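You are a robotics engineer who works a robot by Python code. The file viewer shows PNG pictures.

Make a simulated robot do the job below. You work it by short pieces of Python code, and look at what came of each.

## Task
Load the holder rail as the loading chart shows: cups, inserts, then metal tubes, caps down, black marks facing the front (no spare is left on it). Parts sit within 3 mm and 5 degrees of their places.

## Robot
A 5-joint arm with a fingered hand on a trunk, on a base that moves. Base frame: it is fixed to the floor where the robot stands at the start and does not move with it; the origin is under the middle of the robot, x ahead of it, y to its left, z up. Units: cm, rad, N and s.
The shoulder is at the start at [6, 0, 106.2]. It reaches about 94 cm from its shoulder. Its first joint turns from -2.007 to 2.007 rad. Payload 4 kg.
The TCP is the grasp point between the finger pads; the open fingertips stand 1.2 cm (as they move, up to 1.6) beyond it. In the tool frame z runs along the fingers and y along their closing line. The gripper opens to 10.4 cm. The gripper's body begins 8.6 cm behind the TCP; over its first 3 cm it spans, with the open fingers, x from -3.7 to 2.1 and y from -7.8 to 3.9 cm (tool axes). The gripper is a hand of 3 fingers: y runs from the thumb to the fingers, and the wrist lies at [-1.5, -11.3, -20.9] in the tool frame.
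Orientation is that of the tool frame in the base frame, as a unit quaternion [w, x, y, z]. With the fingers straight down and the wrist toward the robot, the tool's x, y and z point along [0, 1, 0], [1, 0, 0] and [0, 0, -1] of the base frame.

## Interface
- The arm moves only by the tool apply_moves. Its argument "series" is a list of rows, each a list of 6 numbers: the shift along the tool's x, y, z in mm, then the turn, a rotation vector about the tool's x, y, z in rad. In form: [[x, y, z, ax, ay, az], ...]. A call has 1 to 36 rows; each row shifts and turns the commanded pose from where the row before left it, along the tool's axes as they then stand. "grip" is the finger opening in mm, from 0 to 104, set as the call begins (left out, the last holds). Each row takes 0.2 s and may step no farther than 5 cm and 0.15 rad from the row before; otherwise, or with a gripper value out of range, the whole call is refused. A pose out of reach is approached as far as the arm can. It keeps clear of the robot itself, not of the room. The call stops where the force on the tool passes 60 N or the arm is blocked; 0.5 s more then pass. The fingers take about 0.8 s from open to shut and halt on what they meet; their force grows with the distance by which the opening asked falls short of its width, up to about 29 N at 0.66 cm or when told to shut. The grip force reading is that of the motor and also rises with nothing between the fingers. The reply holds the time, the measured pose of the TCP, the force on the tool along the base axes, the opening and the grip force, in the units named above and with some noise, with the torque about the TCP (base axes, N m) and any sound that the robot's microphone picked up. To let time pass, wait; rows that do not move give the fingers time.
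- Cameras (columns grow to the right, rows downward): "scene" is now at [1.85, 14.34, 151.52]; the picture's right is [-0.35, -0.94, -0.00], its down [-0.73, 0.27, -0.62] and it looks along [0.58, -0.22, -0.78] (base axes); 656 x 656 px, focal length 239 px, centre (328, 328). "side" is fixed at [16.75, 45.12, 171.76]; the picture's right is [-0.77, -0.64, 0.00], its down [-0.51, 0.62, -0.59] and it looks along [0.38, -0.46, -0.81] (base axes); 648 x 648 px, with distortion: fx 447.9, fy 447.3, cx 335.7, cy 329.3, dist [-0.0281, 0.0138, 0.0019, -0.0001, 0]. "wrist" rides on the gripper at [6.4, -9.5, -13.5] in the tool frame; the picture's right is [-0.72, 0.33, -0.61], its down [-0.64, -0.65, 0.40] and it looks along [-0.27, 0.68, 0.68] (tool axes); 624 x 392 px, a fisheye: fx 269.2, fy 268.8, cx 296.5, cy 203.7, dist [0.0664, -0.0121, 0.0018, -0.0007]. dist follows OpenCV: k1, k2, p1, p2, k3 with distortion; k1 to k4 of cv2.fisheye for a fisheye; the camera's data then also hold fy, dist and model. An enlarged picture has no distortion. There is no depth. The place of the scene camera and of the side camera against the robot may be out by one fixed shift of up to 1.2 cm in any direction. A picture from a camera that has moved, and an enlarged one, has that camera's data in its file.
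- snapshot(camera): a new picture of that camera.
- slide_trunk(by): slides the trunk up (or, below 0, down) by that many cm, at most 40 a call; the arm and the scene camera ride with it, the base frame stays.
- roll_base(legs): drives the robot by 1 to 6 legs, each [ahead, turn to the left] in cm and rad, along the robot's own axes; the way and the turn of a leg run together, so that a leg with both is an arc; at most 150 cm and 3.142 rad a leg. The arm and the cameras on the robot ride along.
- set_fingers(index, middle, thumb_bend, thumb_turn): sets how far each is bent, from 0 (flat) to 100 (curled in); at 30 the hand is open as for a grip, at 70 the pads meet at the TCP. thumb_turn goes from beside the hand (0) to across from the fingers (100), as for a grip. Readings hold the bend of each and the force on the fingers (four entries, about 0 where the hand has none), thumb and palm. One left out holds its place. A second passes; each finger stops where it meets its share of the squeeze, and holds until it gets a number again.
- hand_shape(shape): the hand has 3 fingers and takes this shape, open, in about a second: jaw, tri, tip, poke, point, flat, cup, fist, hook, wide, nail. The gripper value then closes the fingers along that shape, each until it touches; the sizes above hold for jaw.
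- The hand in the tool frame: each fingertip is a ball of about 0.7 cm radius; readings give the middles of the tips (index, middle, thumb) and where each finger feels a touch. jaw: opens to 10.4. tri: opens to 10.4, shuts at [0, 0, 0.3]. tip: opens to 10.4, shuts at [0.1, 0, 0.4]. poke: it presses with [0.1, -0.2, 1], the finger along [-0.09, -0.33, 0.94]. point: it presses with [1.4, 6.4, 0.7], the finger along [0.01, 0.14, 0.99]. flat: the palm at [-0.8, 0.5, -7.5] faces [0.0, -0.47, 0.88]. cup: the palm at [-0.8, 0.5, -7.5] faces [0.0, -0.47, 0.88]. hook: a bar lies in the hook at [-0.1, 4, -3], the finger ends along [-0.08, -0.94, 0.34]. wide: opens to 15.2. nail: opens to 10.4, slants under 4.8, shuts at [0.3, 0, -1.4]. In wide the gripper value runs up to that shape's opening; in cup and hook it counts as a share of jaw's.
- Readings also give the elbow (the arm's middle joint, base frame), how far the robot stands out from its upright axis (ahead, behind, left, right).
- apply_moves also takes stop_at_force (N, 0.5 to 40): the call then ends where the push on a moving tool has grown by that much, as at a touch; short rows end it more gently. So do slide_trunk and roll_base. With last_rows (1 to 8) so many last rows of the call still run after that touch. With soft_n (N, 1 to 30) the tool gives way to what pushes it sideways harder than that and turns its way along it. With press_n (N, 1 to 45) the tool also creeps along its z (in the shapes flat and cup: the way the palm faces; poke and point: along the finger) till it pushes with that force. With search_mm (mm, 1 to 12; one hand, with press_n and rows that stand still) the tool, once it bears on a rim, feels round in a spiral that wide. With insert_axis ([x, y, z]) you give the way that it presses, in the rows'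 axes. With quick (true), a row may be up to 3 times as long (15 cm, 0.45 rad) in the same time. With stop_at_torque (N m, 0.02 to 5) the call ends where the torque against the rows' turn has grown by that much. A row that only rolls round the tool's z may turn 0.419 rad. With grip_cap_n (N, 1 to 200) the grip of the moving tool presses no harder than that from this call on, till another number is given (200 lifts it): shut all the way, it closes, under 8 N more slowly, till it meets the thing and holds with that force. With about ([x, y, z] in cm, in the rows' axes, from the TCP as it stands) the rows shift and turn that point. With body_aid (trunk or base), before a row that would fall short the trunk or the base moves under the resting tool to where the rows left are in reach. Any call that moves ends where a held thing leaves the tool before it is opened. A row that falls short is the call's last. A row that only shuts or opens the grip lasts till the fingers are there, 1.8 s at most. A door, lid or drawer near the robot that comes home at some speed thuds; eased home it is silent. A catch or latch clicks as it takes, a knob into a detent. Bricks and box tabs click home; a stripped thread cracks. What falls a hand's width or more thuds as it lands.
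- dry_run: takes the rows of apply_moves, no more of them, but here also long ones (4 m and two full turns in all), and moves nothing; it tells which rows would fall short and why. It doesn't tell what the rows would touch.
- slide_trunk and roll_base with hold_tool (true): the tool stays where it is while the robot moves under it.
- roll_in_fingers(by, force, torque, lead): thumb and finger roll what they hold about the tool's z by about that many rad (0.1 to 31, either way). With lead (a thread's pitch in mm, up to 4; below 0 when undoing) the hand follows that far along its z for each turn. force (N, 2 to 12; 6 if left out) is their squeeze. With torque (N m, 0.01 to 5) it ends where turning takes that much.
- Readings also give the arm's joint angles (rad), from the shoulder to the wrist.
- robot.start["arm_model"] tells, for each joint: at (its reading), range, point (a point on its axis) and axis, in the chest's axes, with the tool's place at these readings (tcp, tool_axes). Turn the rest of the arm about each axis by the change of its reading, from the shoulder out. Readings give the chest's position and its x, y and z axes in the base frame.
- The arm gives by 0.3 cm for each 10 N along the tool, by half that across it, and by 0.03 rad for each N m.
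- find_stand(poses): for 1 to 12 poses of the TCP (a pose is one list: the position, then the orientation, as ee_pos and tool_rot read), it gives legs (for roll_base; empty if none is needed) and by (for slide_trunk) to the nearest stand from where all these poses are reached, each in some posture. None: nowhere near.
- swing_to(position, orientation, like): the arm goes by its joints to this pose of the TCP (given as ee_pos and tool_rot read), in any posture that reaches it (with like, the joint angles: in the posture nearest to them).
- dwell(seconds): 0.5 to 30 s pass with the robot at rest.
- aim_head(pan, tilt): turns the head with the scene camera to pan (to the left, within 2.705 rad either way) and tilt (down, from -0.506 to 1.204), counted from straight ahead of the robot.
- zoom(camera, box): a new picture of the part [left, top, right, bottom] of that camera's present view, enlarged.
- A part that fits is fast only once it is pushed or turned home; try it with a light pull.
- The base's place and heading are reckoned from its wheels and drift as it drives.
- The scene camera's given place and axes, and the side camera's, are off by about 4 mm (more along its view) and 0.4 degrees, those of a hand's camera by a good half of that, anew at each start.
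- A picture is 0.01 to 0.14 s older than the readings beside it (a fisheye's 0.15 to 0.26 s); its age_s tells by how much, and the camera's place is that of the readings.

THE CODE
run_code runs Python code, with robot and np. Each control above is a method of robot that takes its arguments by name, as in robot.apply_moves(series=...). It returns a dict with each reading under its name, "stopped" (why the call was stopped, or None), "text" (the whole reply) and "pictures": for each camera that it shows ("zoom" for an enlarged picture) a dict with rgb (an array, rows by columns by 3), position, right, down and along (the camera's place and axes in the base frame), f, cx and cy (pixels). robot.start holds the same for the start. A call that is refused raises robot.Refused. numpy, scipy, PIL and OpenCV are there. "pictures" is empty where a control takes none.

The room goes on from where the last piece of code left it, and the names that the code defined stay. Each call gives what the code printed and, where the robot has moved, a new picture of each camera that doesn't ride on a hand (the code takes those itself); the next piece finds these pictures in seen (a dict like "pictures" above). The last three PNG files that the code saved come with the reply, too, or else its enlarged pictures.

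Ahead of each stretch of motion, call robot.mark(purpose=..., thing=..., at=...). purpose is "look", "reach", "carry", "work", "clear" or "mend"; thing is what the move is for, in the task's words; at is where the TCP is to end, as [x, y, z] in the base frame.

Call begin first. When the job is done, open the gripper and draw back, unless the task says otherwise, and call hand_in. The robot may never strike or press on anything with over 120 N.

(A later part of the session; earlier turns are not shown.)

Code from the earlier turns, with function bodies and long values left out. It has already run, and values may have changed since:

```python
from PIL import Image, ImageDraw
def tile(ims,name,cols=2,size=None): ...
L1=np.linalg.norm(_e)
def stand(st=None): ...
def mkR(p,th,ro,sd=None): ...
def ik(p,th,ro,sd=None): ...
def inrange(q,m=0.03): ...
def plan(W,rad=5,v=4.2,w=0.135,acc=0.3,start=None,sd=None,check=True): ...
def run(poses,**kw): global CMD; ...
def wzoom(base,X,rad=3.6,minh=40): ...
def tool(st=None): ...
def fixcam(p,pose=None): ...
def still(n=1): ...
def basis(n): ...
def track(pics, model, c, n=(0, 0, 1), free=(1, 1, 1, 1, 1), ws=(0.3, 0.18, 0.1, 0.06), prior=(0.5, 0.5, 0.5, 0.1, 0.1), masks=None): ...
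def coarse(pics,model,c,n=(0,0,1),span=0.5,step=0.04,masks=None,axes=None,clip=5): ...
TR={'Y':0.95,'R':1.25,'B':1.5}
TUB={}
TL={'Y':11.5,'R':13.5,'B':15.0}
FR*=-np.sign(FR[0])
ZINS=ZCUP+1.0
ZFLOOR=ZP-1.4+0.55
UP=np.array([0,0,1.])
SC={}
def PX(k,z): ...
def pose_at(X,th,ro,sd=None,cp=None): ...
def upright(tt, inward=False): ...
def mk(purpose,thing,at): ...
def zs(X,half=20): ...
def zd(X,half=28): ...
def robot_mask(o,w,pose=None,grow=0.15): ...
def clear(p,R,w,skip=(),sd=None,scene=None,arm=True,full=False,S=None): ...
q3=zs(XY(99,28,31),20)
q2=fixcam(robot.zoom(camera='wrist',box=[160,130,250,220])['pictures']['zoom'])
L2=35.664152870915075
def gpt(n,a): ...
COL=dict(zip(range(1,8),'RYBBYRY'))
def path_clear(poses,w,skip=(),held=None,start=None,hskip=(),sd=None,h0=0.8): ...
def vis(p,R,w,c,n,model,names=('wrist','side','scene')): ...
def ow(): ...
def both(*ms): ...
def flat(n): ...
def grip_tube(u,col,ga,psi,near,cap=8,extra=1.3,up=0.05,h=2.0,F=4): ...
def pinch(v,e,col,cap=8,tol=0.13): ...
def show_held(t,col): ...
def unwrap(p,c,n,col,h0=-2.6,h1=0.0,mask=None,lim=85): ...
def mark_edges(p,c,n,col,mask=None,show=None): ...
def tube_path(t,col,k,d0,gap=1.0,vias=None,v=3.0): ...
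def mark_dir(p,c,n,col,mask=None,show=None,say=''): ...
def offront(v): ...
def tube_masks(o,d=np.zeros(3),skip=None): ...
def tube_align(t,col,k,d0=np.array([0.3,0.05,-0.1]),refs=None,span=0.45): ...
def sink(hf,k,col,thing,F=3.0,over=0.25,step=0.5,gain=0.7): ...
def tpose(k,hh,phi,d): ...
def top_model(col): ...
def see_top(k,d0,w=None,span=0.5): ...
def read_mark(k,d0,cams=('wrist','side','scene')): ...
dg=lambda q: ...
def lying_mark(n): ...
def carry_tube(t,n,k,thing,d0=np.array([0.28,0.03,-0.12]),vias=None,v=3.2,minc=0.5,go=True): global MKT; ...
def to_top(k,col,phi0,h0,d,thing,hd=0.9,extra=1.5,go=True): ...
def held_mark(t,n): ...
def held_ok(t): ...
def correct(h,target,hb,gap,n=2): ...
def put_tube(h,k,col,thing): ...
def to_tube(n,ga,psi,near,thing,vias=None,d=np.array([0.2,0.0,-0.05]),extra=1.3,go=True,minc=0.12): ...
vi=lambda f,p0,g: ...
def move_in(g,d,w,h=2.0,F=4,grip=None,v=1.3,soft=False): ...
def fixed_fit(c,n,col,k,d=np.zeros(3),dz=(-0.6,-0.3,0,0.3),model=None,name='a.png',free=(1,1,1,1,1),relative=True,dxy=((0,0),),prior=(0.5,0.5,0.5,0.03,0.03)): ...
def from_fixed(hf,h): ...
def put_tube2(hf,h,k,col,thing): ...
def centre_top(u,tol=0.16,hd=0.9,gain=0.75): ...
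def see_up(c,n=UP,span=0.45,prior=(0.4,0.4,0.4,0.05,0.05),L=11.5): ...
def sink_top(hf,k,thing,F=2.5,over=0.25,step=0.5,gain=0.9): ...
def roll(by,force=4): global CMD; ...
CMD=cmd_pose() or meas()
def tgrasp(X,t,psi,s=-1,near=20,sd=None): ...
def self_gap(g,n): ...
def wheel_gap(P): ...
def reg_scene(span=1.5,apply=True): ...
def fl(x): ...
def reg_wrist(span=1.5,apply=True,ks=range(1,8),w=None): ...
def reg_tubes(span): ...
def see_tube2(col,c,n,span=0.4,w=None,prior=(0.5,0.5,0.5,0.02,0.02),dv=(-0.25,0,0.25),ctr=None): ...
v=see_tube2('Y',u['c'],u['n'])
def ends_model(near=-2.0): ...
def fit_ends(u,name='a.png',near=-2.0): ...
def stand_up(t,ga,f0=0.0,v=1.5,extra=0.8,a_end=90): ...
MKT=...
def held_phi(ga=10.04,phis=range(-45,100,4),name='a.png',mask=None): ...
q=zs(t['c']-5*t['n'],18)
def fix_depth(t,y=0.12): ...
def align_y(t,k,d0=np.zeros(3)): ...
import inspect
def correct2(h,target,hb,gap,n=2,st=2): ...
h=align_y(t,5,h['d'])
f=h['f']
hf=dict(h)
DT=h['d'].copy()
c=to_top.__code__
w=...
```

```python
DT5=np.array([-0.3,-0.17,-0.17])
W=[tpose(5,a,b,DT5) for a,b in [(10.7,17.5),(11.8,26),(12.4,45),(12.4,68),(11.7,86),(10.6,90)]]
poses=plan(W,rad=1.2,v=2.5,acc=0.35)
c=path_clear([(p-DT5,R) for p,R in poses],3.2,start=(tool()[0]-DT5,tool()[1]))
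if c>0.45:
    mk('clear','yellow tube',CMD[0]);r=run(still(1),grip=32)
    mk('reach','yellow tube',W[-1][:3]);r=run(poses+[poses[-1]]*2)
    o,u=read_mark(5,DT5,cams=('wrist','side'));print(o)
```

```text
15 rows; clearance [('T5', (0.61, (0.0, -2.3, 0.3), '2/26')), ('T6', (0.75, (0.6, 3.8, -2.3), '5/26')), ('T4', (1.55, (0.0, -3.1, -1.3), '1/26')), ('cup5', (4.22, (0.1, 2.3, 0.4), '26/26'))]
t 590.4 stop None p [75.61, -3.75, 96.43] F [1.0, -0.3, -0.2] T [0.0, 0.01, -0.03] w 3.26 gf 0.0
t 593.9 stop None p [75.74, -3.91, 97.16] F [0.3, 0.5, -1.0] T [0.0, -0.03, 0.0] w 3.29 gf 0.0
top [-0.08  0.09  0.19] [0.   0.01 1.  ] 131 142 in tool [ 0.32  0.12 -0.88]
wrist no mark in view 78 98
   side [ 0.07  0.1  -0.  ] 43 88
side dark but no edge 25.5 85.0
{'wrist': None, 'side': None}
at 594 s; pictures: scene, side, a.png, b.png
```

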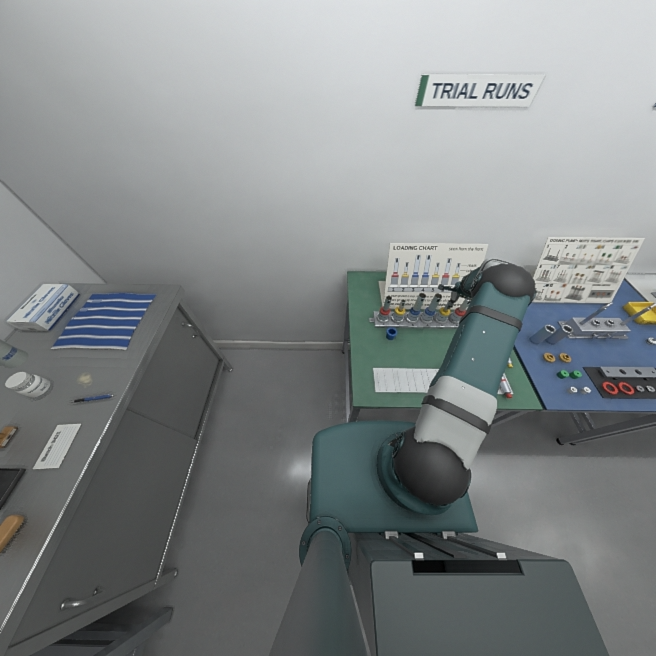

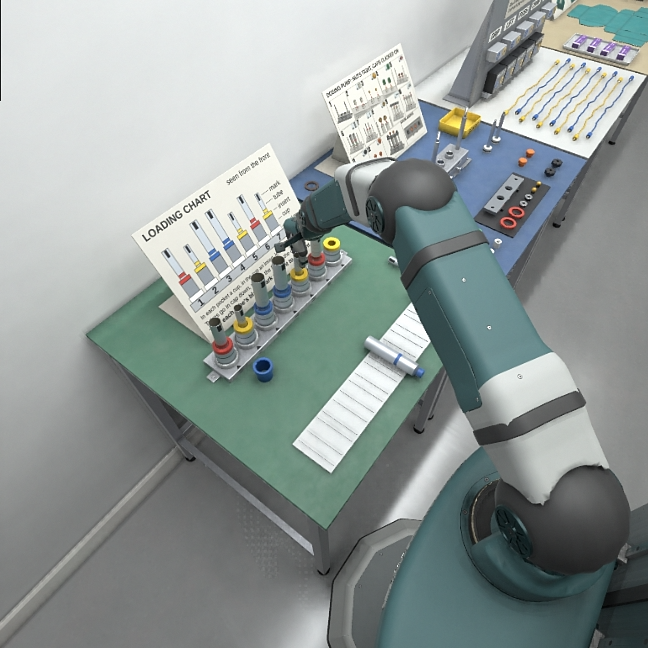

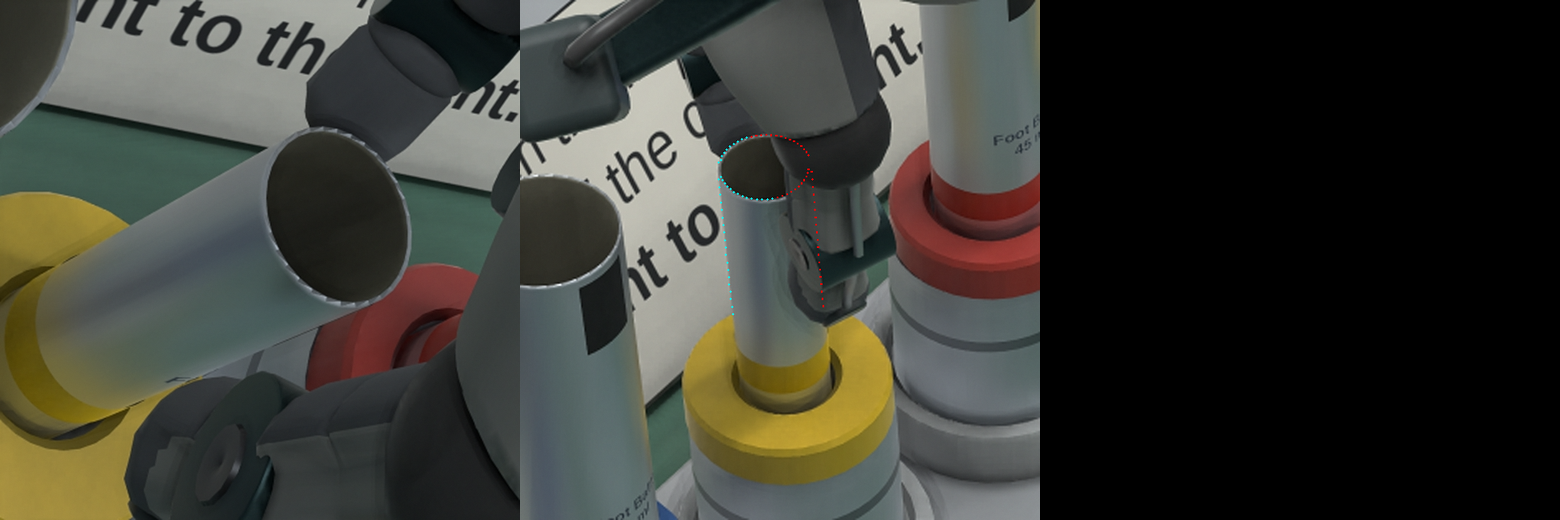

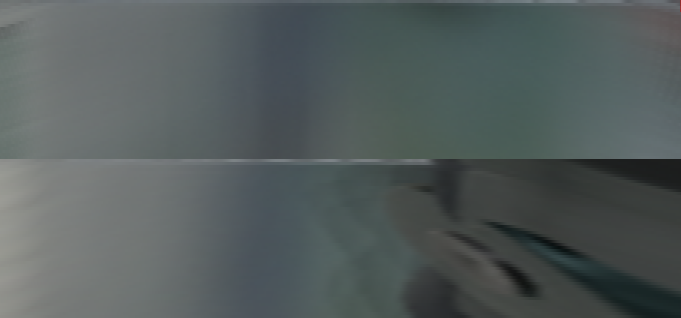

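```python
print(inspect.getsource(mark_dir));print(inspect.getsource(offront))
w=u['w'];v=w['position']-u['c'];print('wrist az',offront(v))
for cam in ('side','scene'):
    q=(zd if cam=='side' else zs)(PX(5,ZFLOOR+9),16);print(cam,offront(q['position']-PX(5,0)))
q=fixcam(wzoom(w,u['c']-[0,0,3],3.2))
q2=zd(PX(2,ZFLOOR+8.8),18);q3=zs(PX(5,ZFLOOR+8.8),10);q4=zs(PX(2,ZFLOOR+8.8),10)
tile([q['rgb'],q2['rgb'],q3['rgb'],q4['rgb']],'a.png',2,620)
```

```text
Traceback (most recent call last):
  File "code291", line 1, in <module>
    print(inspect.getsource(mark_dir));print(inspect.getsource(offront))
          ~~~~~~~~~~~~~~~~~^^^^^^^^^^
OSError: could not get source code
at 594 s; pictures: none, as the robot has not moved
```

```python
w=u['w'];v=w['position']-u['c'];print('wrist az',offront(v))
for cam in ('side','scene'):
    q=(zd if cam=='side' else zs)(PX(5,ZFLOOR+9),16);print(cam,offront(q['position']-PX(5,0)),offront(q['position']-PX(2,0)))
q=fixcam(wzoom(w,u['c']-[0,0,3],3.2))
q2=zd(PX(2,ZFLOOR+8.8),18);q3=zs(PX(5,ZFLOOR+8.8),10);q4=zs(PX(2,ZFLOOR+8.8),10)
tile([q['rgb'],q2['rgb'],q3['rgb'],q4['rgb']],'a.png',2,620)
```

```text
wrist az -61.96444589248623
side -46.617845266959556 -34.27500371800823
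scene -36.549356443072874 -24.210809007756183
at 594 s; pictures: a.png
```

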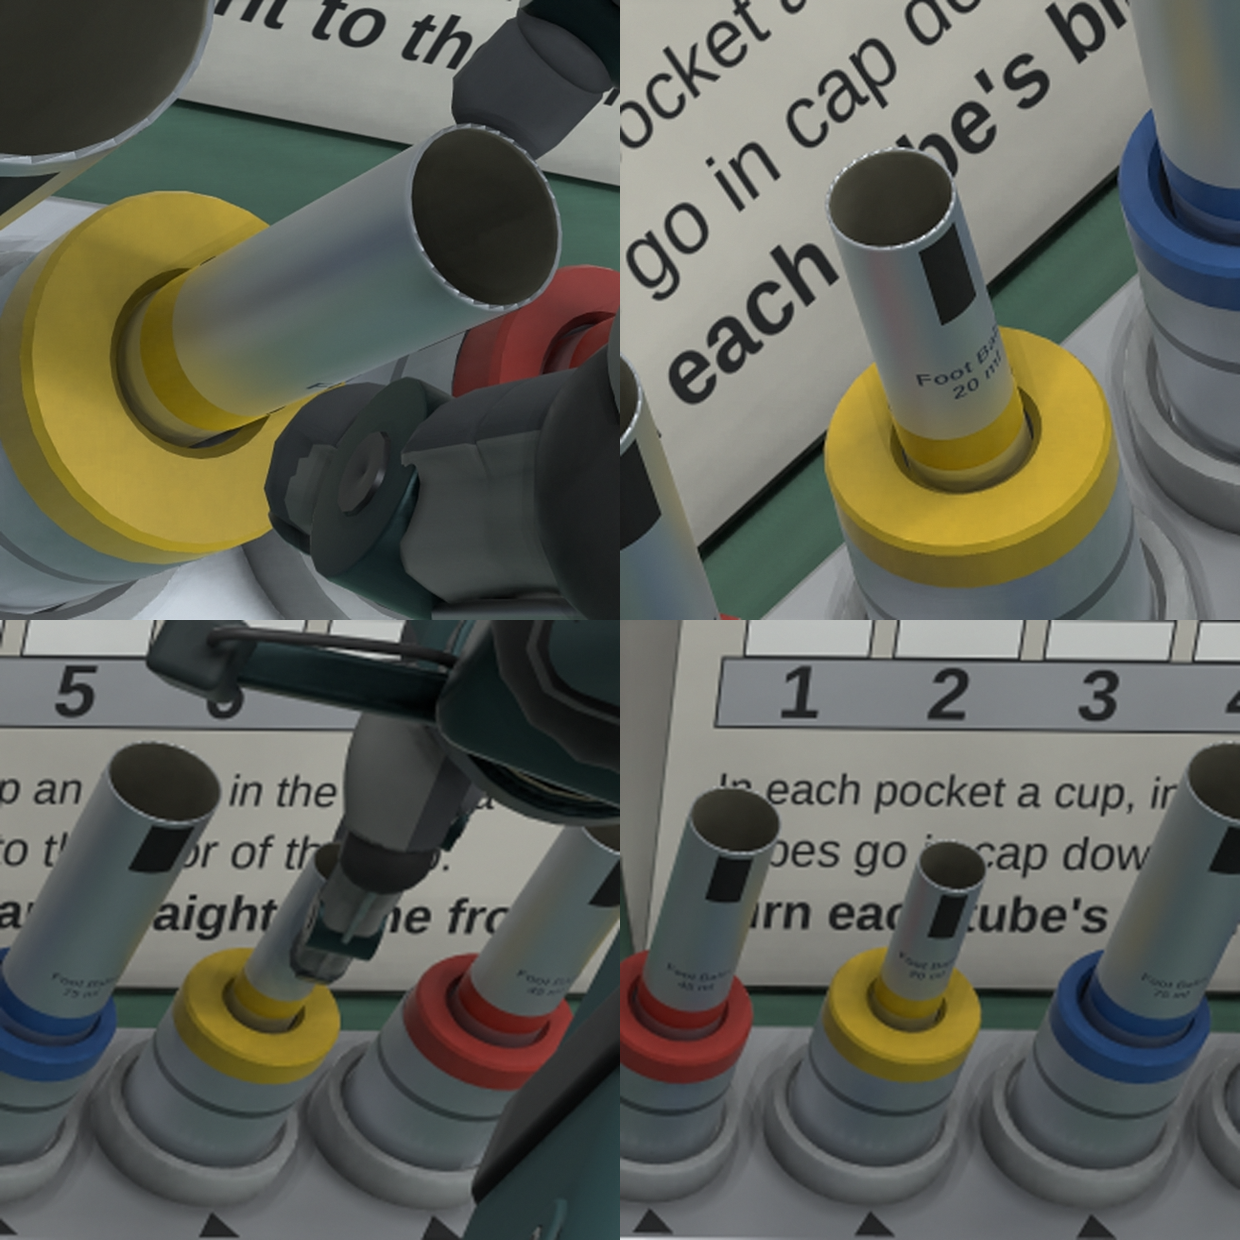

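```python
import cv2
def pj(q,X):
    D=X-np.array(q['position']);z=D@np.array(q['along']);return np.stack([q['cx']+q['f']*(D@np.array(q['right']))/z,q['cy']+q['f']*(D@np.array(q['down']))/z],-1)
def unwrap(q,c,n,r,a0=-120,a1=90,h1=5.0):
    a=np.radians(np.arange(a0,a1,0.25));hh=np.arange(-0.3,h1,0.015);f=np.array(FR,float);f=np.r_[f[:2],0];f=f-n*(f@n);f/=np.linalg.norm(f);g=np.cross(n,f)
    X=c-hh[:,None,None]*n+r*(np.cos(a)[None,:,None]*f+np.sin(a)[None,:,None]*g);uv=pj(q,X).astype(np.float32)
    im=cv2.remap(np.ascontiguousarray(q['rgb']),uv[...,0],uv[...,1],cv2.INTER_LINEAR).copy()
    for x in range(a0,a1,10):
        i=int((x-a0)*4);cv2.line(im,(i,0),(i,10 if x%30 else 20),(255,0,0),1)
        if x%30==0: cv2.putText(im,str(x),(i+2,30),0,0.4,(255,255,0),1)
    return im
m=top_model('Y')[:2]+[('sil',TR['Y'],-4,-0.2)];c=PX(2,ZFLOOR+11.5);e1,e2,vv=basis(c-q2['position'])
cc=coarse(q2,m,c,UP,span=0.7,step=0.03,axes=(e1,e2));f=track(q2,m,cc,UP,free=(1,1,0,1,1),ws=(0.1,0.06,0.04));print(f['c']-c,f['n'])
Image.fromarray(np.vstack([unwrap(q,u['c'],u['n'],0.928),unwrap(q2,f['c'],f['n'],0.928)])).save('a.png')
```

```text
[ 0.06  0.08 -0.05] [0.02 0.01 1.  ]
at 594 s; pictures: a.png
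```

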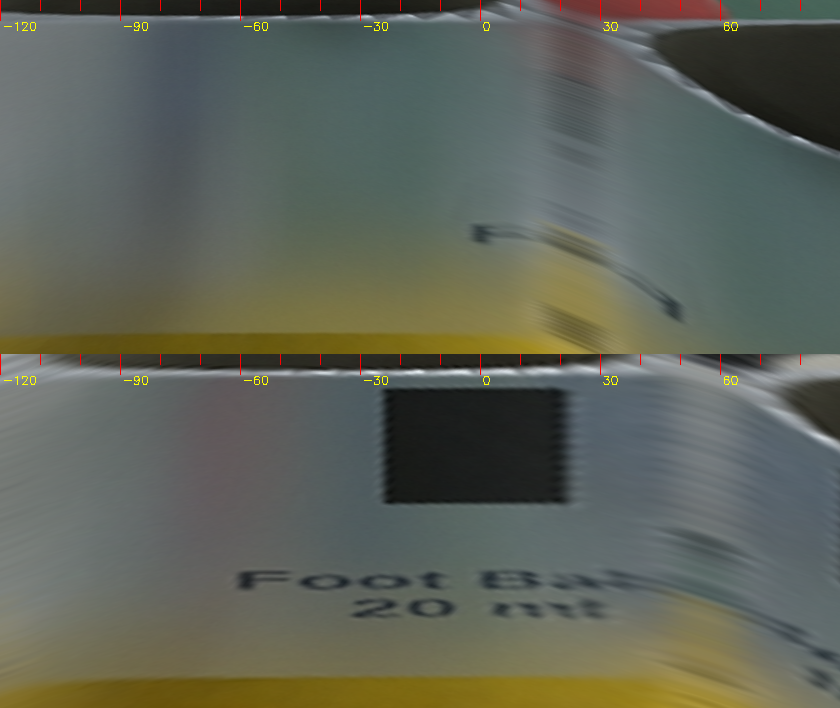

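```python
P,R=tool();o=u['w']['position'];zt=ZFLOOR+11.5-0.0
uu=dict(u);uu['c']=o+(u['c']-o)*(zt-o[2])/(u['c'][2]-o[2]);print(R.T@(uu['c']-P),uu['c']-PX(5,zt))
mk('work','yellow tube',CMD[0])
centre_top(uu)
r=roll(0.55)
o,u=read_mark(5,uu['c']-PX(5,zt),cams=('wrist','side'));print(o)
```

```text
[ 0.23  0.26 -0.69] [ 0.01 -0.05  0.  ]
t 594.4 stop None p [75.96, -3.83, 97.25] F [-0.2, 0.3, -0.6] T [-0.02, 0.0, -0.02] w 3.29 gf 0.1
t 601.7 asked 0.55 rolled 0.611 strokes 2 stop None F [0.9, 0.8, 0.3] w 1.82
[[0.54, 1.58, 0.39], [-0.79, -0.28, -4.62], [-0.58, -1.94, 0.45]] [0.0, 0.1, 0.0, 0.0, 0.0, 0.1] None
top [-0.24 -0.15 -0.04] [-0. -0.  1.] 103 142 in tool [-0.04 -0.03 -0.71]
Traceback (most recent call last):
  File "code294", line 6, in <module>
    o,u=read_mark(5,uu['c']-PX(5,zt),cams=('wrist','side'));print(o)
        ~~~~~~~~~^^^^^^^^^^^^^^^^^^^^^^^^^^^^^^^^^^^^^^^^^^
  File "code228", line 6, in read_mark
    q=fixcam(wzoom(u['w'],u['c']-[0,0,1.3],2.6));v=mark_dir(q,u['c'],u['n'],col,hand_mask(),sh,'wrist');ims.append(q['rgb']);out['wrist']=v
                                                   ~~~~~~~~^^^^^^^^^^^^^^^^^^^^^^^^^^^^^^^^^^^^^^^^^^^^
  File "code219", line 10, in mark_edges
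    im,m,A,H,e1,e2=unwrap(p,c,n,col,mask=mask);g=im.mean(2);k=(H<-0.5)&(H>-1.7)
                   ~~~~~~^^^^^^^^^^^^^^^^^^^^^
TypeError: unwrap() got an unexpected keyword argument 'mask'
at 602 s; pictures: scene, side, a.png
```

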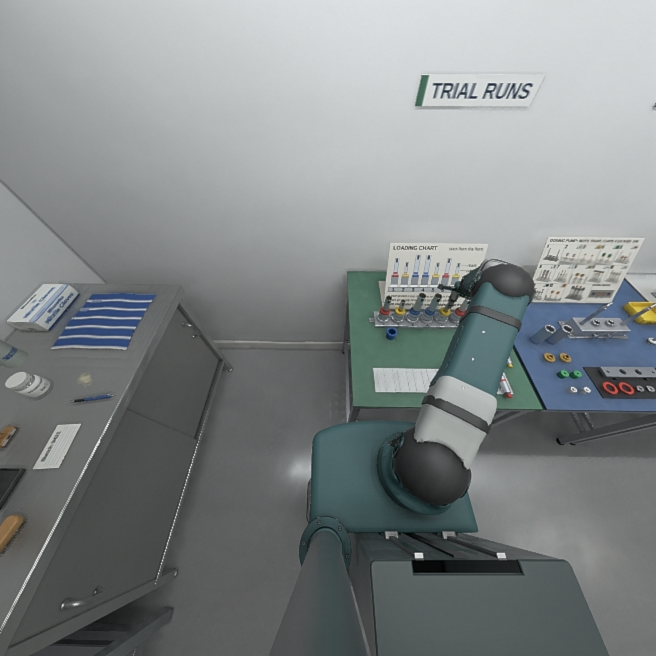

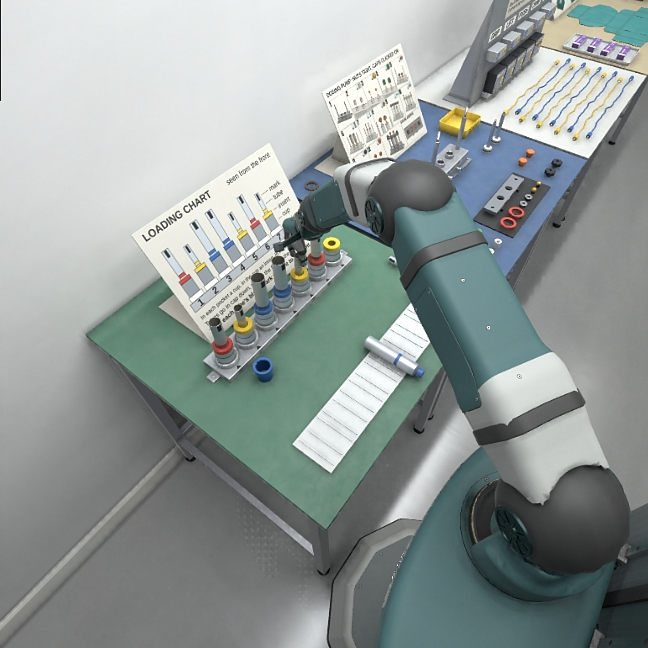

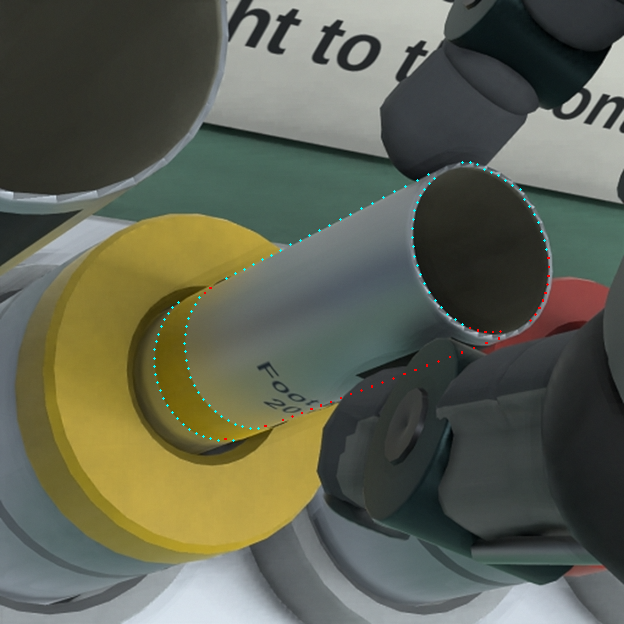

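```python
unwrap2=unwrap
import linecache, gc
import ast
def src(name,before=10**9):
    out=None
    for i in range(min(before,2000)):
        v=linecache.cache.get('code%d'%i)
        if not v or len(v)<3: continue
        s=''.join(v[2])
        if 'def '+name+'(' in s:
            try:
                for n_ in ast.parse(s).body:
                    if isinstance(n_,ast.FunctionDef) and n_.name==name: out=ast.get_source_segment(s,n_)
            except Exception: pass
    return out
exec(src('unwrap',290));print('old pj:',src('pj',290))
print(src('mark_dir'));print(src('to_top'));print(src('carry_tube'))
o,u=read_mark(5,np.array([-0.15,-0.1,0]),cams=('wrist','side','scene'));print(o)
q=fixcam(wzoom(u['w'],u['c']-[0,0,3],3.2));Image.fromarray(unwrap2(q,u['c'],u['n'],0.928)).save('c.png')
```

```text
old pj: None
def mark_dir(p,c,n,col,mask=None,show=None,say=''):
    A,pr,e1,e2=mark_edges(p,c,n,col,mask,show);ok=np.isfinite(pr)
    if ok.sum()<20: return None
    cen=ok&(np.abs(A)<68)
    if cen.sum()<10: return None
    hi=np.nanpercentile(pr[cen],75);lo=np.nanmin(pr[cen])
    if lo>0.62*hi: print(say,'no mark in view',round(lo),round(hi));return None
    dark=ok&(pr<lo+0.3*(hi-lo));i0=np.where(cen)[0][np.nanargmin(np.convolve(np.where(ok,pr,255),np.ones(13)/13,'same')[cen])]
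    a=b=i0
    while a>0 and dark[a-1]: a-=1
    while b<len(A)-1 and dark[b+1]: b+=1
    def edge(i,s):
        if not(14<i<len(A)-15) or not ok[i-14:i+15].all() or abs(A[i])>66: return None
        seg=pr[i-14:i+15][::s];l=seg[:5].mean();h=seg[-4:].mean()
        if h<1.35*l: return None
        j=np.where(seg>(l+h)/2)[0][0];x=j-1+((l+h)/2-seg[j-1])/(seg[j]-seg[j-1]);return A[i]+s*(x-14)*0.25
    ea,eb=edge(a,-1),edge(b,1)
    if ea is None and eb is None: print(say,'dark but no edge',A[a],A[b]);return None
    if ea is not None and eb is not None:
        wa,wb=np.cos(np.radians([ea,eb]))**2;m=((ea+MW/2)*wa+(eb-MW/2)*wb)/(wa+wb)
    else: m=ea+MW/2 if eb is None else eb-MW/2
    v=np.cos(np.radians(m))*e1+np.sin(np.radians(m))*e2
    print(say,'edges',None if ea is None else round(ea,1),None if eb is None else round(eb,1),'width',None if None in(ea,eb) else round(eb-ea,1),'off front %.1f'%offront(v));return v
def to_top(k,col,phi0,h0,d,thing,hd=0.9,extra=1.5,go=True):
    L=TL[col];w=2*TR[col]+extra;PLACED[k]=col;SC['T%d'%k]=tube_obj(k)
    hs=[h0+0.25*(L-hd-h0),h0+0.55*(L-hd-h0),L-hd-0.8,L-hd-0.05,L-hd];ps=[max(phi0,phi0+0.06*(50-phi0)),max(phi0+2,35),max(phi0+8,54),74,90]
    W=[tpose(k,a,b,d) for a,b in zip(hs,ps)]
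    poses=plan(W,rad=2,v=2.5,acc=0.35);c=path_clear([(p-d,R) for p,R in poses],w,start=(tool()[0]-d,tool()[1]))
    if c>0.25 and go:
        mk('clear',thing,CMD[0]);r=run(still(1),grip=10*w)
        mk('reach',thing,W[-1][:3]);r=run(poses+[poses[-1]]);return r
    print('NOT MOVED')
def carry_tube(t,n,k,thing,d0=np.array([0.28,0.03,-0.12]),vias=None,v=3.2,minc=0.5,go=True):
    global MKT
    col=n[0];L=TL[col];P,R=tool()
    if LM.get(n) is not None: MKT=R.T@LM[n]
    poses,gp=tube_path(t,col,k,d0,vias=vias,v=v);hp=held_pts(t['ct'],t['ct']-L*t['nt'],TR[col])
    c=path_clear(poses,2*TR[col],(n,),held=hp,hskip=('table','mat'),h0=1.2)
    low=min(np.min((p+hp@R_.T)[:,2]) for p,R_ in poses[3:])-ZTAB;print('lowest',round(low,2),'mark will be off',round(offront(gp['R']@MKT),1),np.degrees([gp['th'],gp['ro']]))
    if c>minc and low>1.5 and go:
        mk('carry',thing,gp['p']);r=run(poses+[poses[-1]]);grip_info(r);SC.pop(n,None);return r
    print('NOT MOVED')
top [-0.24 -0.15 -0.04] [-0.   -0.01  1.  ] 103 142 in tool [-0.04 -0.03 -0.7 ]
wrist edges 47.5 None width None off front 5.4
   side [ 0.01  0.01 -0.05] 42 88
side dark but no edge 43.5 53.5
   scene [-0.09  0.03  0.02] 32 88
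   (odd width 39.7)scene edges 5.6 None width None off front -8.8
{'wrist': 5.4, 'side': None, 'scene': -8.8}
at 602 s; pictures: a.png, b.png, c.png
```

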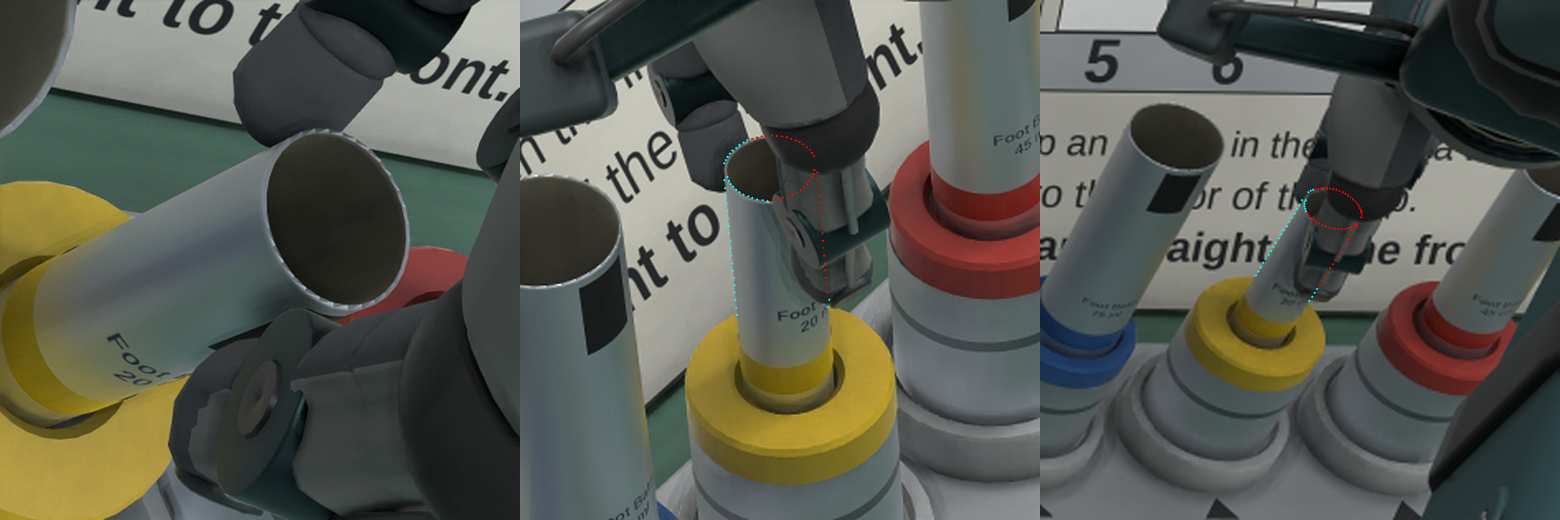

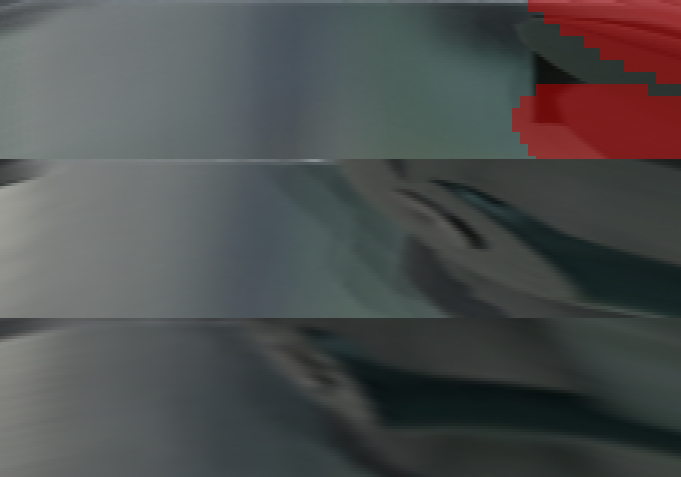

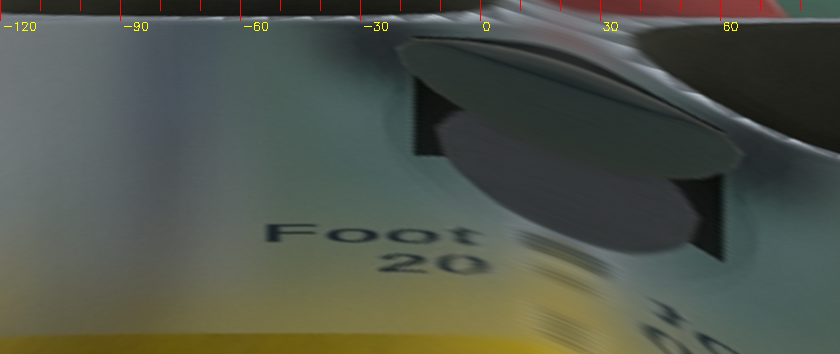

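```python
r=roll(0.1)
o,u=read_mark(5,np.array([-0.15,-0.1,0]),cams=('wrist',));print(o)
q=fixcam(wzoom(u['w'],u['c']-[0,0,3],3.2))
def side_unwrap(k,cam='side',d0=np.zeros(3)):
    col=COL[k];P,R=tool();c=PX(k,ZFLOOR+TL[col]);q2=(zd if cam=='side' else zs)(c-[0,0,2.6],{'side':20,'scene':11}[cam]);rm=both(robot_mask(q2['position'],ow(),(P-d0,R),grow=0.0),*tube_masks(q2['position'],skip=k))
    m=top_model(col)[:2]+[('sil',TR[col],-4.8,-0.2)];e1,e2,vv=basis(c-q2['position'])
    cc=coarse(q2,m,c,UP,span=0.7,step=0.03,masks=[rm],axes=(e1,e2));f=track(q2,m,cc,UP,free=(1,1,0,1,1),masks=[rm],ws=(0.1,0.06,0.04));print(cam,f['c']-c,f['n'].round(3),f['good'],f['tot'])
    return unwrap2(q2,f['c'],f['n'],TR[col])
Image.fromarray(np.vstack([unwrap2(q,u['c'],u['n'],0.928),side_unwrap(5)])).save('c.png')
```

```text
t 606.7 asked 0.10 rolled 0.14 strokes 1 stop None F [0.8, 0.2, 0.6] w 1.61
[[0.48, 1.81, 0.48], [-0.9, -0.23, -4.63], [-0.61, -1.71, 0.46]] [0.0, 0.0, 0.0, 0.1, 0.1, 0.0] None
top [-0.12 -0.07  0.  ] [0.02 0.01 1.  ] 109 142 in tool [ 0.09  0.04 -0.75]
wrist edges 29.9 None width None off front -9.5
{'wrist': -9.5}
side [ 0.12  0.07 -0.03] [0.02 0.01 1.  ] 53 96
at 607 s; pictures: scene, side, a.png, b.png, c.png
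```

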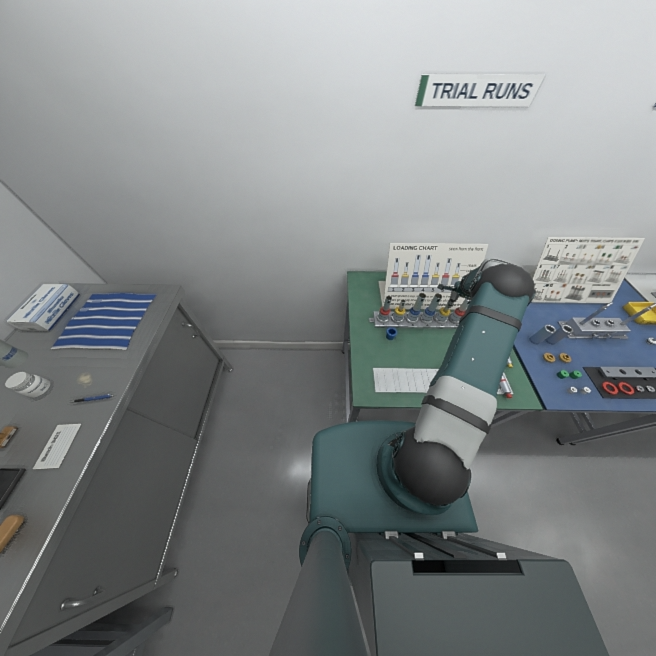

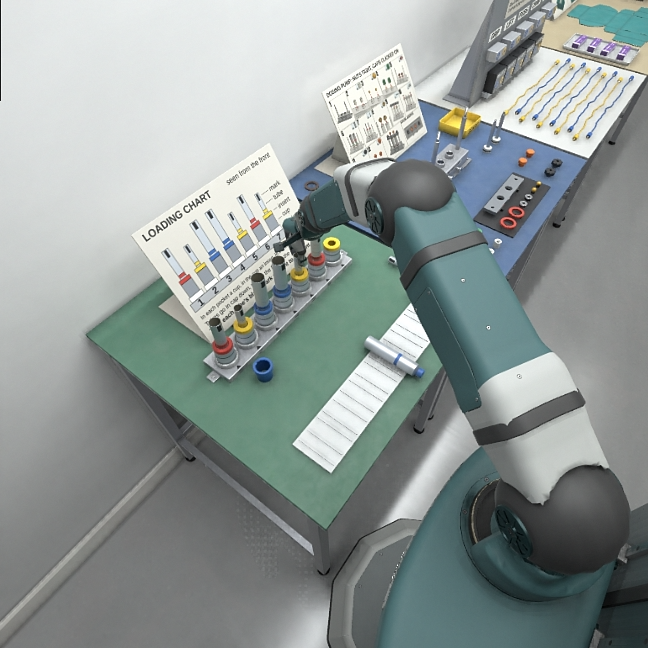

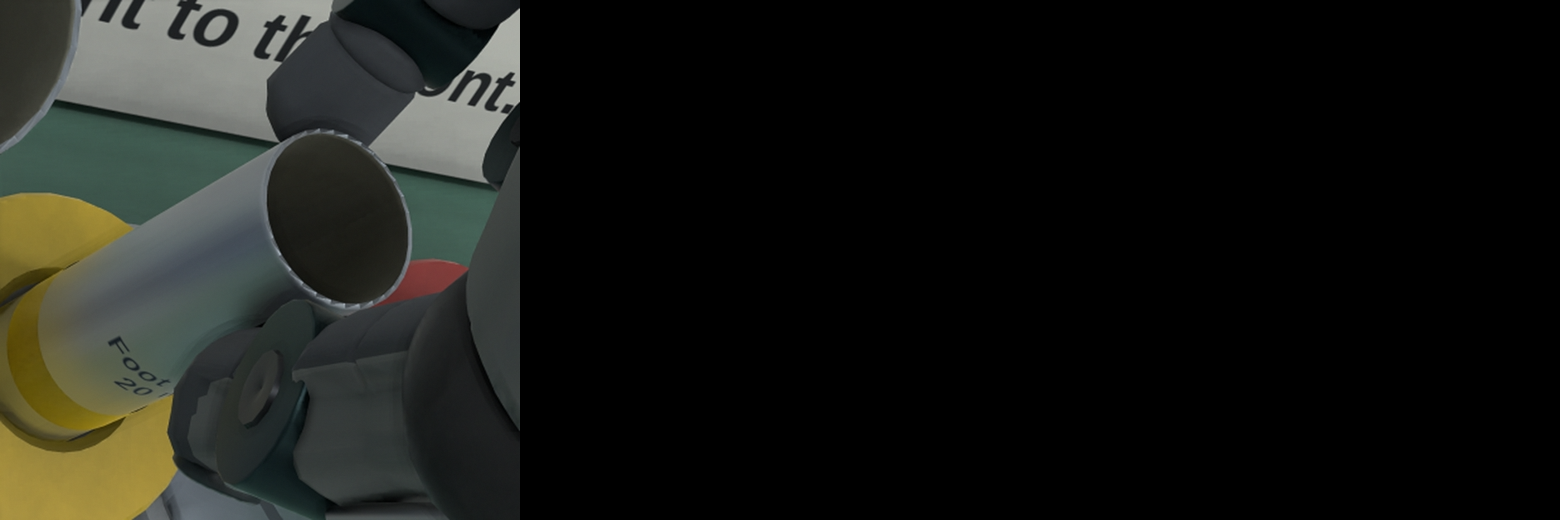

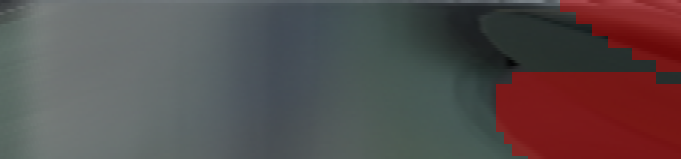

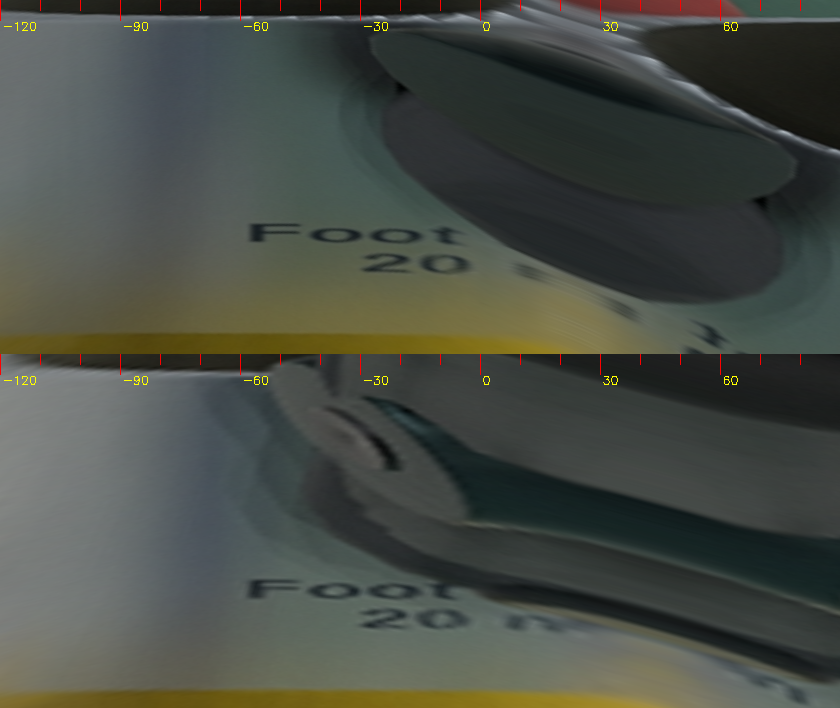

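```python
print([ (np.degrees(j['range']).round()) for j in robot.start['arm_model']['joints']] if 'joints' in robot.start['arm_model'] else robot.start['arm_model'].keys())
print(L1,L2,stand(),PX(7,0),TUB['Y3'],MKT)
T=TUB['Y3'];sh,hd=stand()
for dz in (0,-6,-12):
    sd=(sh+[0,0,dz],hd);print('trunk',dz)
    for psi in (-6,-2,0,5,10):
        g=tgrasp(gpt('Y3',10.1),T['t'],psi,near=-35,sd=sd)
        print(' psi',psi,'phi %.1f'%g['phi'],np.degrees([g['th'],g['ro']]).round(),None if g['q'] is None else dg(g['q']),self_gap(g,'Y3'),clear(g['p'],g['R'],3.3,('Y3',),sd,full=True)[:3] if g['q'] is not None else '')
    for phi in (-5,0,5,10,15,20,30,45,60,75,90):
        ph=np.radians(phi);th,ro=upright(np.array([-np.cos(ph),0,np.sin(ph)]));p,R=pose_at(PX(7,ZFLOOR+10.1),th,ro,sd);q=ik(p,th,ro,sd)
        print('   P7 phi',phi,None if q is None else (dg(q),inrange(q,0.0)),[c[:2] for c in clear(p,R,1.9,(),sd,full=True)[:3]] if q is not None else '')
```

```text
dict_keys(['at', 'range', 'point', 'axis', 'slides', 'tcp', 'tool_axes'])
34.13709565853545 35.664152870915075 (array([  6.82,  22.29, 127.92]), 0.06622551442077576) [ 72.07 -21.31   0.  ] {'c': array([ 54.95, -32.24,  84.87]), 't': array([-1.  ,  0.01,  0.  ]), 'end': array([ 60.64, -32.3 ,  84.87])} None
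trunk 0
 psi -6 phi -36.1 [135.  56.] [84. 57. -6. 56.] 0.33 [(-0.0, 'table', (0.1, 2.4, 0.4)), (0.62, 'blue table', (0.4, 3.4, -1.1)), (4.89, 'R3', (-1.5, -3.2, -11.0))]
 psi -2 phi -40.0 [129.  56.] [ 85.  60. -16.  56.] 0.14 [(0.17, 'table', (0.1, 2.4, 0.4)), (0.8, 'blue table', (0.4, 3.4, -1.1)), (3.86, 'R3', (-1.5, -3.2, -11.0))]
 psi 0 phi -41.8 [127.  56.] [ 85.  61. -20.  56.] 0.05 [(0.17, 'table', (0.0, -2.4, 0.3)), (0.89, 'blue table', (0.4, 3.4, -1.1)), (3.36, 'R3', (-1.5, -3.2, -11.0))]
 psi 5 phi -45.9 [120.  56.] [ 87.  63. -29.  56.] -0.16 [(-0.04, 'table', (0.0, -2.4, 0.3)), (1.14, 'blue table', (0.4, 3.4, -1.1)), (2.21, 'R3', (-1.5, -3.2, -11.0))]
 psi 10 phi -49.3 [114.  55.] [ 89.  62. -37.  55.] -0.34 [(-0.25, 'table', (0.0, -2.4, 0.3)), (1.18, 'R3', (-1.5, -3.2, -11.0)), (1.4, 'blue table', (0.4, 3.4, -1.1))]
   P7 phi -5 (array([ 94.,  55., -64.,  93.]), True) [(1.87, 'T6'), (2.45, 'cup7'), (3.15, 'B3')]
   P7 phi 0 (array([ 90.,  60., -61.,  90.]), True) [(1.87, 'T6'), (2.75, 'cup7'), (3.73, 'cup6')]
   P7 phi 5 (array([ 87.,  64., -57.,  87.]), True) [(1.87, 'T6'), (3.06, 'cup7'), (3.86, 'cup6')]
   P7 phi 10 (array([ 84.,  67., -53.,  84.]), True) [(1.87, 'T6'), (3.36, 'cup7'), (3.99, 'cup6')]
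   P7 phi 15 (array([ 81.,  69., -48.,  81.]), True) [(1.89, 'T6'), (3.63, 'cup7'), (4.13, 'cup6')]
   P7 phi 20 (array([ 79.,  71., -44.,  78.]), True) [(1.9, 'T6'), (3.63, 'cup7'), (4.26, 'cup6')]
   P7 phi 30 (array([ 75.,  72., -33.,  71.]), True) [(1.96, 'T6'), (3.65, 'cup7'), (4.41, 'cup6')]
   P7 phi 45 (array([ 72.,  68., -16.,  59.]), True) [(2.08, 'T6'), (3.67, 'cup7'), (4.45, 'cup6')]
   P7 phi 60 (array([72., 60.,  2., 44.]), True) [(2.3, 'T6'), (3.69, 'cup7'), (4.52, 'cup6')]
   P7 phi 75 (array([75., 48., 17., 24.]), True) [(2.63, 'T6'), (3.71, 'cup7'), (4.68, 'cup6')]
   P7 phi 90 (array([79., 39., 25.,  0.]), True) [(3.1, 'T6'), (3.72, 'cup7'), (4.97, 'cup6')]
trunk -6
 psi -6 phi -36.1 [135.  56.] [75. 65. -5. 56.] 0.33 [(-0.0, 'table', (0.1, 2.4, 0.4)), (0.62, 'blue table', (0.4, 3.4, -1.1)), (4.89, 'R3', (-1.5, -3.2, -11.0))]
 psi -2 phi -40.0 [129.  56.] [ 75.  69. -15.  56.] 0.14 [(0.17, 'table', (0.1, 2.4, 0.4)), (0.8, 'blue table', (0.4, 3.4, -1.1)), (3.86, 'R3', (-1.5, -3.2, -11.0))]
 psi 0 phi -41.8 [127.  56.] [ 75.  70. -19.  56.] 0.05 [(0.17, 'table', (0.0, -2.4, 0.3)), (0.89, 'blue table', (0.4, 3.4, -1.1)), (3.36, 'R3', (-1.5, -3.2, -11.0))]
 psi 5 phi -45.9 [120.  56.] [ 77.  72. -29.  56.] -0.16 [(-0.04, 'table', (0.0, -2.4, 0.3)), (1.14, 'blue table', (0.4, 3.4, -1.1)), (2.21, 'R3', (-1.5, -3.2, -11.0))]
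 psi 10 phi -49.3 [114.  55.] [ 79.  73. -37.  55.] -0.34 [(-0.25, 'table', (0.0, -2.4, 0.3)), (1.18, 'R3', (-1.5, -3.2, -11.0)), (1.4, 'blue table', (0.4, 3.4, -1.1))]
   P7 phi -5 (array([ 83.,  67., -65.,  93.]), True) [(1.87, 'T6'), (2.45, 'cup7'), (3.15, 'B3')]
   P7 phi 0 (array([ 80.,  71., -61.,  90.]), True) [(1.87, 'T6'), (2.75, 'cup7'), (3.73, 'cup6')]
   P7 phi 5 (array([ 77.,  74., -57.,  87.]), True) [(1.87, 'T6'), (3.06, 'cup7'), (3.86, 'cup6')]
   P7 phi 10 (array([ 74.,  76., -52.,  84.]), True) [(1.87, 'T6'), (3.36, 'cup7'), (3.99, 'cup6')]
   P7 phi 15 (array([ 72.,  77., -47.,  81.]), True) [(1.89, 'T6'), (3.63, 'cup7'), (4.13, 'cup6')]
   P7 phi 20 (array([ 70.,  78., -42.,  78.]), True) [(1.9, 'T6'), (3.63, 'cup7'), (4.26, 'cup6')]
   P7 phi 30 (array([ 66.,  78., -30.,  71.]), True) [(1.96, 'T6'), (3.65, 'cup7'), (4.41, 'cup6')]
   P7 phi 45 (array([ 64.,  73., -12.,  59.]), True) [(2.08, 'T6'), (3.67, 'cup7'), (4.45, 'cup6')]
   P7 phi 60 (array([64., 64.,  5., 44.]), True) [(2.3, 'T6'), (3.69, 'cup7'), (4.52, 'cup6')]
   P7 phi 75 (array([68., 52., 20., 24.]), True) [(2.63, 'T6'), (3.71, 'cup7'), (4.68, 'cup6')]
   P7 phi 90 (array([71., 43., 28.,  0.]), True) [(3.1, 'T6'), (3.72, 'cup7'), (4.97, 'cup6')]
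trunk -12
 psi -6 phi -36.1 [135.  56.] [67. 71. -3. 56.] 0.33 [(-0.0, 'table', (0.1, 2.4, 0.4)), (0.62, 'blue table', (0.4, 3.4, -1.1)), (4.89, 'R3', (-1.5, -3.2, -11.0))]
 psi -2 phi -40.0 [129.  56.] [ 67.  75. -12.  56.] 0.14 [(0.17, 'table', (0.1, 2.4, 0.4)), (0.8, 'blue table', (0.4, 3.4, -1.1)), (3.86, 'R3', (-1.5, -3.2, -11.0))]
 psi 0 phi -41.8 [127.  56.] [ 67.  76. -17.  56.] 0.05 [(0.17, 'table', (0.0, -2.4, 0.3)), (0.89, 'blue table', (0.4, 3.4, -1.1)), (3.36, 'R3', (-1.5, -3.2, -11.0))]
 psi 5 phi -45.9 [120.  56.] [ 68.  79. -27.  56.] -0.16 [(-0.04, 'table', (0.0, -2.4, 0.3)), (1.14, 'blue table', (0.4, 3.4, -1.1)), (2.21, 'R3', (-1.5, -3.2, -11.0))]
 psi 10 phi -49.3 [114.  55.] [ 70.  80. -36.  55.] -0.34 [(-0.25, 'table', (0.0, -2.4, 0.3)), (1.18, 'R3', (-1.5, -3.2, -11.0)), (1.4, 'blue table', (0.4, 3.4, -1.1))]
   P7 phi -5 (array([ 74.,  76., -64.,  93.]), True) [(1.87, 'T6'), (2.45, 'cup7'), (3.15, 'B3')]
   P7 phi 0 (array([ 71.,  78., -59.,  90.]), True) [(1.87, 'T6'), (2.75, 'cup7'), (3.73, 'cup6')]
   P7 phi 5 (array([ 68.,  80., -55.,  87.]), True) [(1.87, 'T6'), (3.06, 'cup7'), (3.86, 'cup6')]
   P7 phi 10 (array([ 66.,  82., -50.,  84.]), True) [(1.87, 'T6'), (3.36, 'cup7'), (3.99, 'cup6')]
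   P7 phi 15 (array([ 63.,  83., -44.,  81.]), True) [(1.89, 'T6'), (3.63, 'cup7'), (4.13, 'cup6')]
   P7 phi 20 (array([ 61.,  83., -39.,  78.]), True) [(1.9, 'T6'), (3.63, 'cup7'), (4.26, 'cup6')]
   P7 phi 30 (array([ 58.,  82., -27.,  71.]), True) [(1.96, 'T6'), (3.65, 'cup7'), (4.41, 'cup6')]
   P7 phi 45 (array([57., 76., -8., 59.]), True) [(2.08, 'T6'), (3.67, 'cup7'), (4.45, 'cup6')]
   P7 phi 60 (array([58., 66., 10., 44.]), True) [(2.3, 'T6'), (3.69, 'cup7'), (4.52, 'cup6')]
   P7 phi 75 (array([62., 53., 25., 24.]), True) [(2.63, 'T6'), (3.71, 'cup7'), (4.68, 'cup6')]
   P7 phi 90 (array([66., 44., 33.,  0.]), True) [(3.1, 'T6'), (3.72, 'cup7'), (4.97, 'cup6')]
at 607 s; pictures: none, as the robot has not moved
```

```python
print(np.degrees(robot.start['arm_model']['range']).round());print(src('inrange'))
for phi in (-25,-20,-15,-10,-5,0,5,10):
    ph=np.radians(phi);th,ro=upright(np.array([-np.cos(ph),0,np.sin(ph)]));o=[]
    for hh in (10.1,17):
        p,R=pose_at(PX(7,ZFLOOR+hh),th,ro);q=ik(p,th,ro);o.append((dg(q),inrange(q,0.0),[c[:3] for c in clear(p,R,1.9,('P7','cup7','cup6'),full=True)[:3]]))
    print('P7 phi',phi,o)
print(src('appdir'));print(src('hand_mask'));print(src('see_tube'));print(src('ends_model'));print(src('tmodel'))
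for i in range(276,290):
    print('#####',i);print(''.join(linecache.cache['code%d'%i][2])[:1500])
```

```text
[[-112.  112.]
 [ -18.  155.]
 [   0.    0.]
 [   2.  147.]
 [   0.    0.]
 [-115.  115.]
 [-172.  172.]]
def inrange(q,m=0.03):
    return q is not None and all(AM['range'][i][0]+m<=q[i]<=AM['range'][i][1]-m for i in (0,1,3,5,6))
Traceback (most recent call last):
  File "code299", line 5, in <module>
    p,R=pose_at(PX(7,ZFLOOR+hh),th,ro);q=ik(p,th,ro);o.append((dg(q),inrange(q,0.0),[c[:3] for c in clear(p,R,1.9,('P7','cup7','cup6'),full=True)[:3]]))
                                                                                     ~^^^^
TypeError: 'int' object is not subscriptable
at 607 s; pictures: none, as the robot has not moved
```

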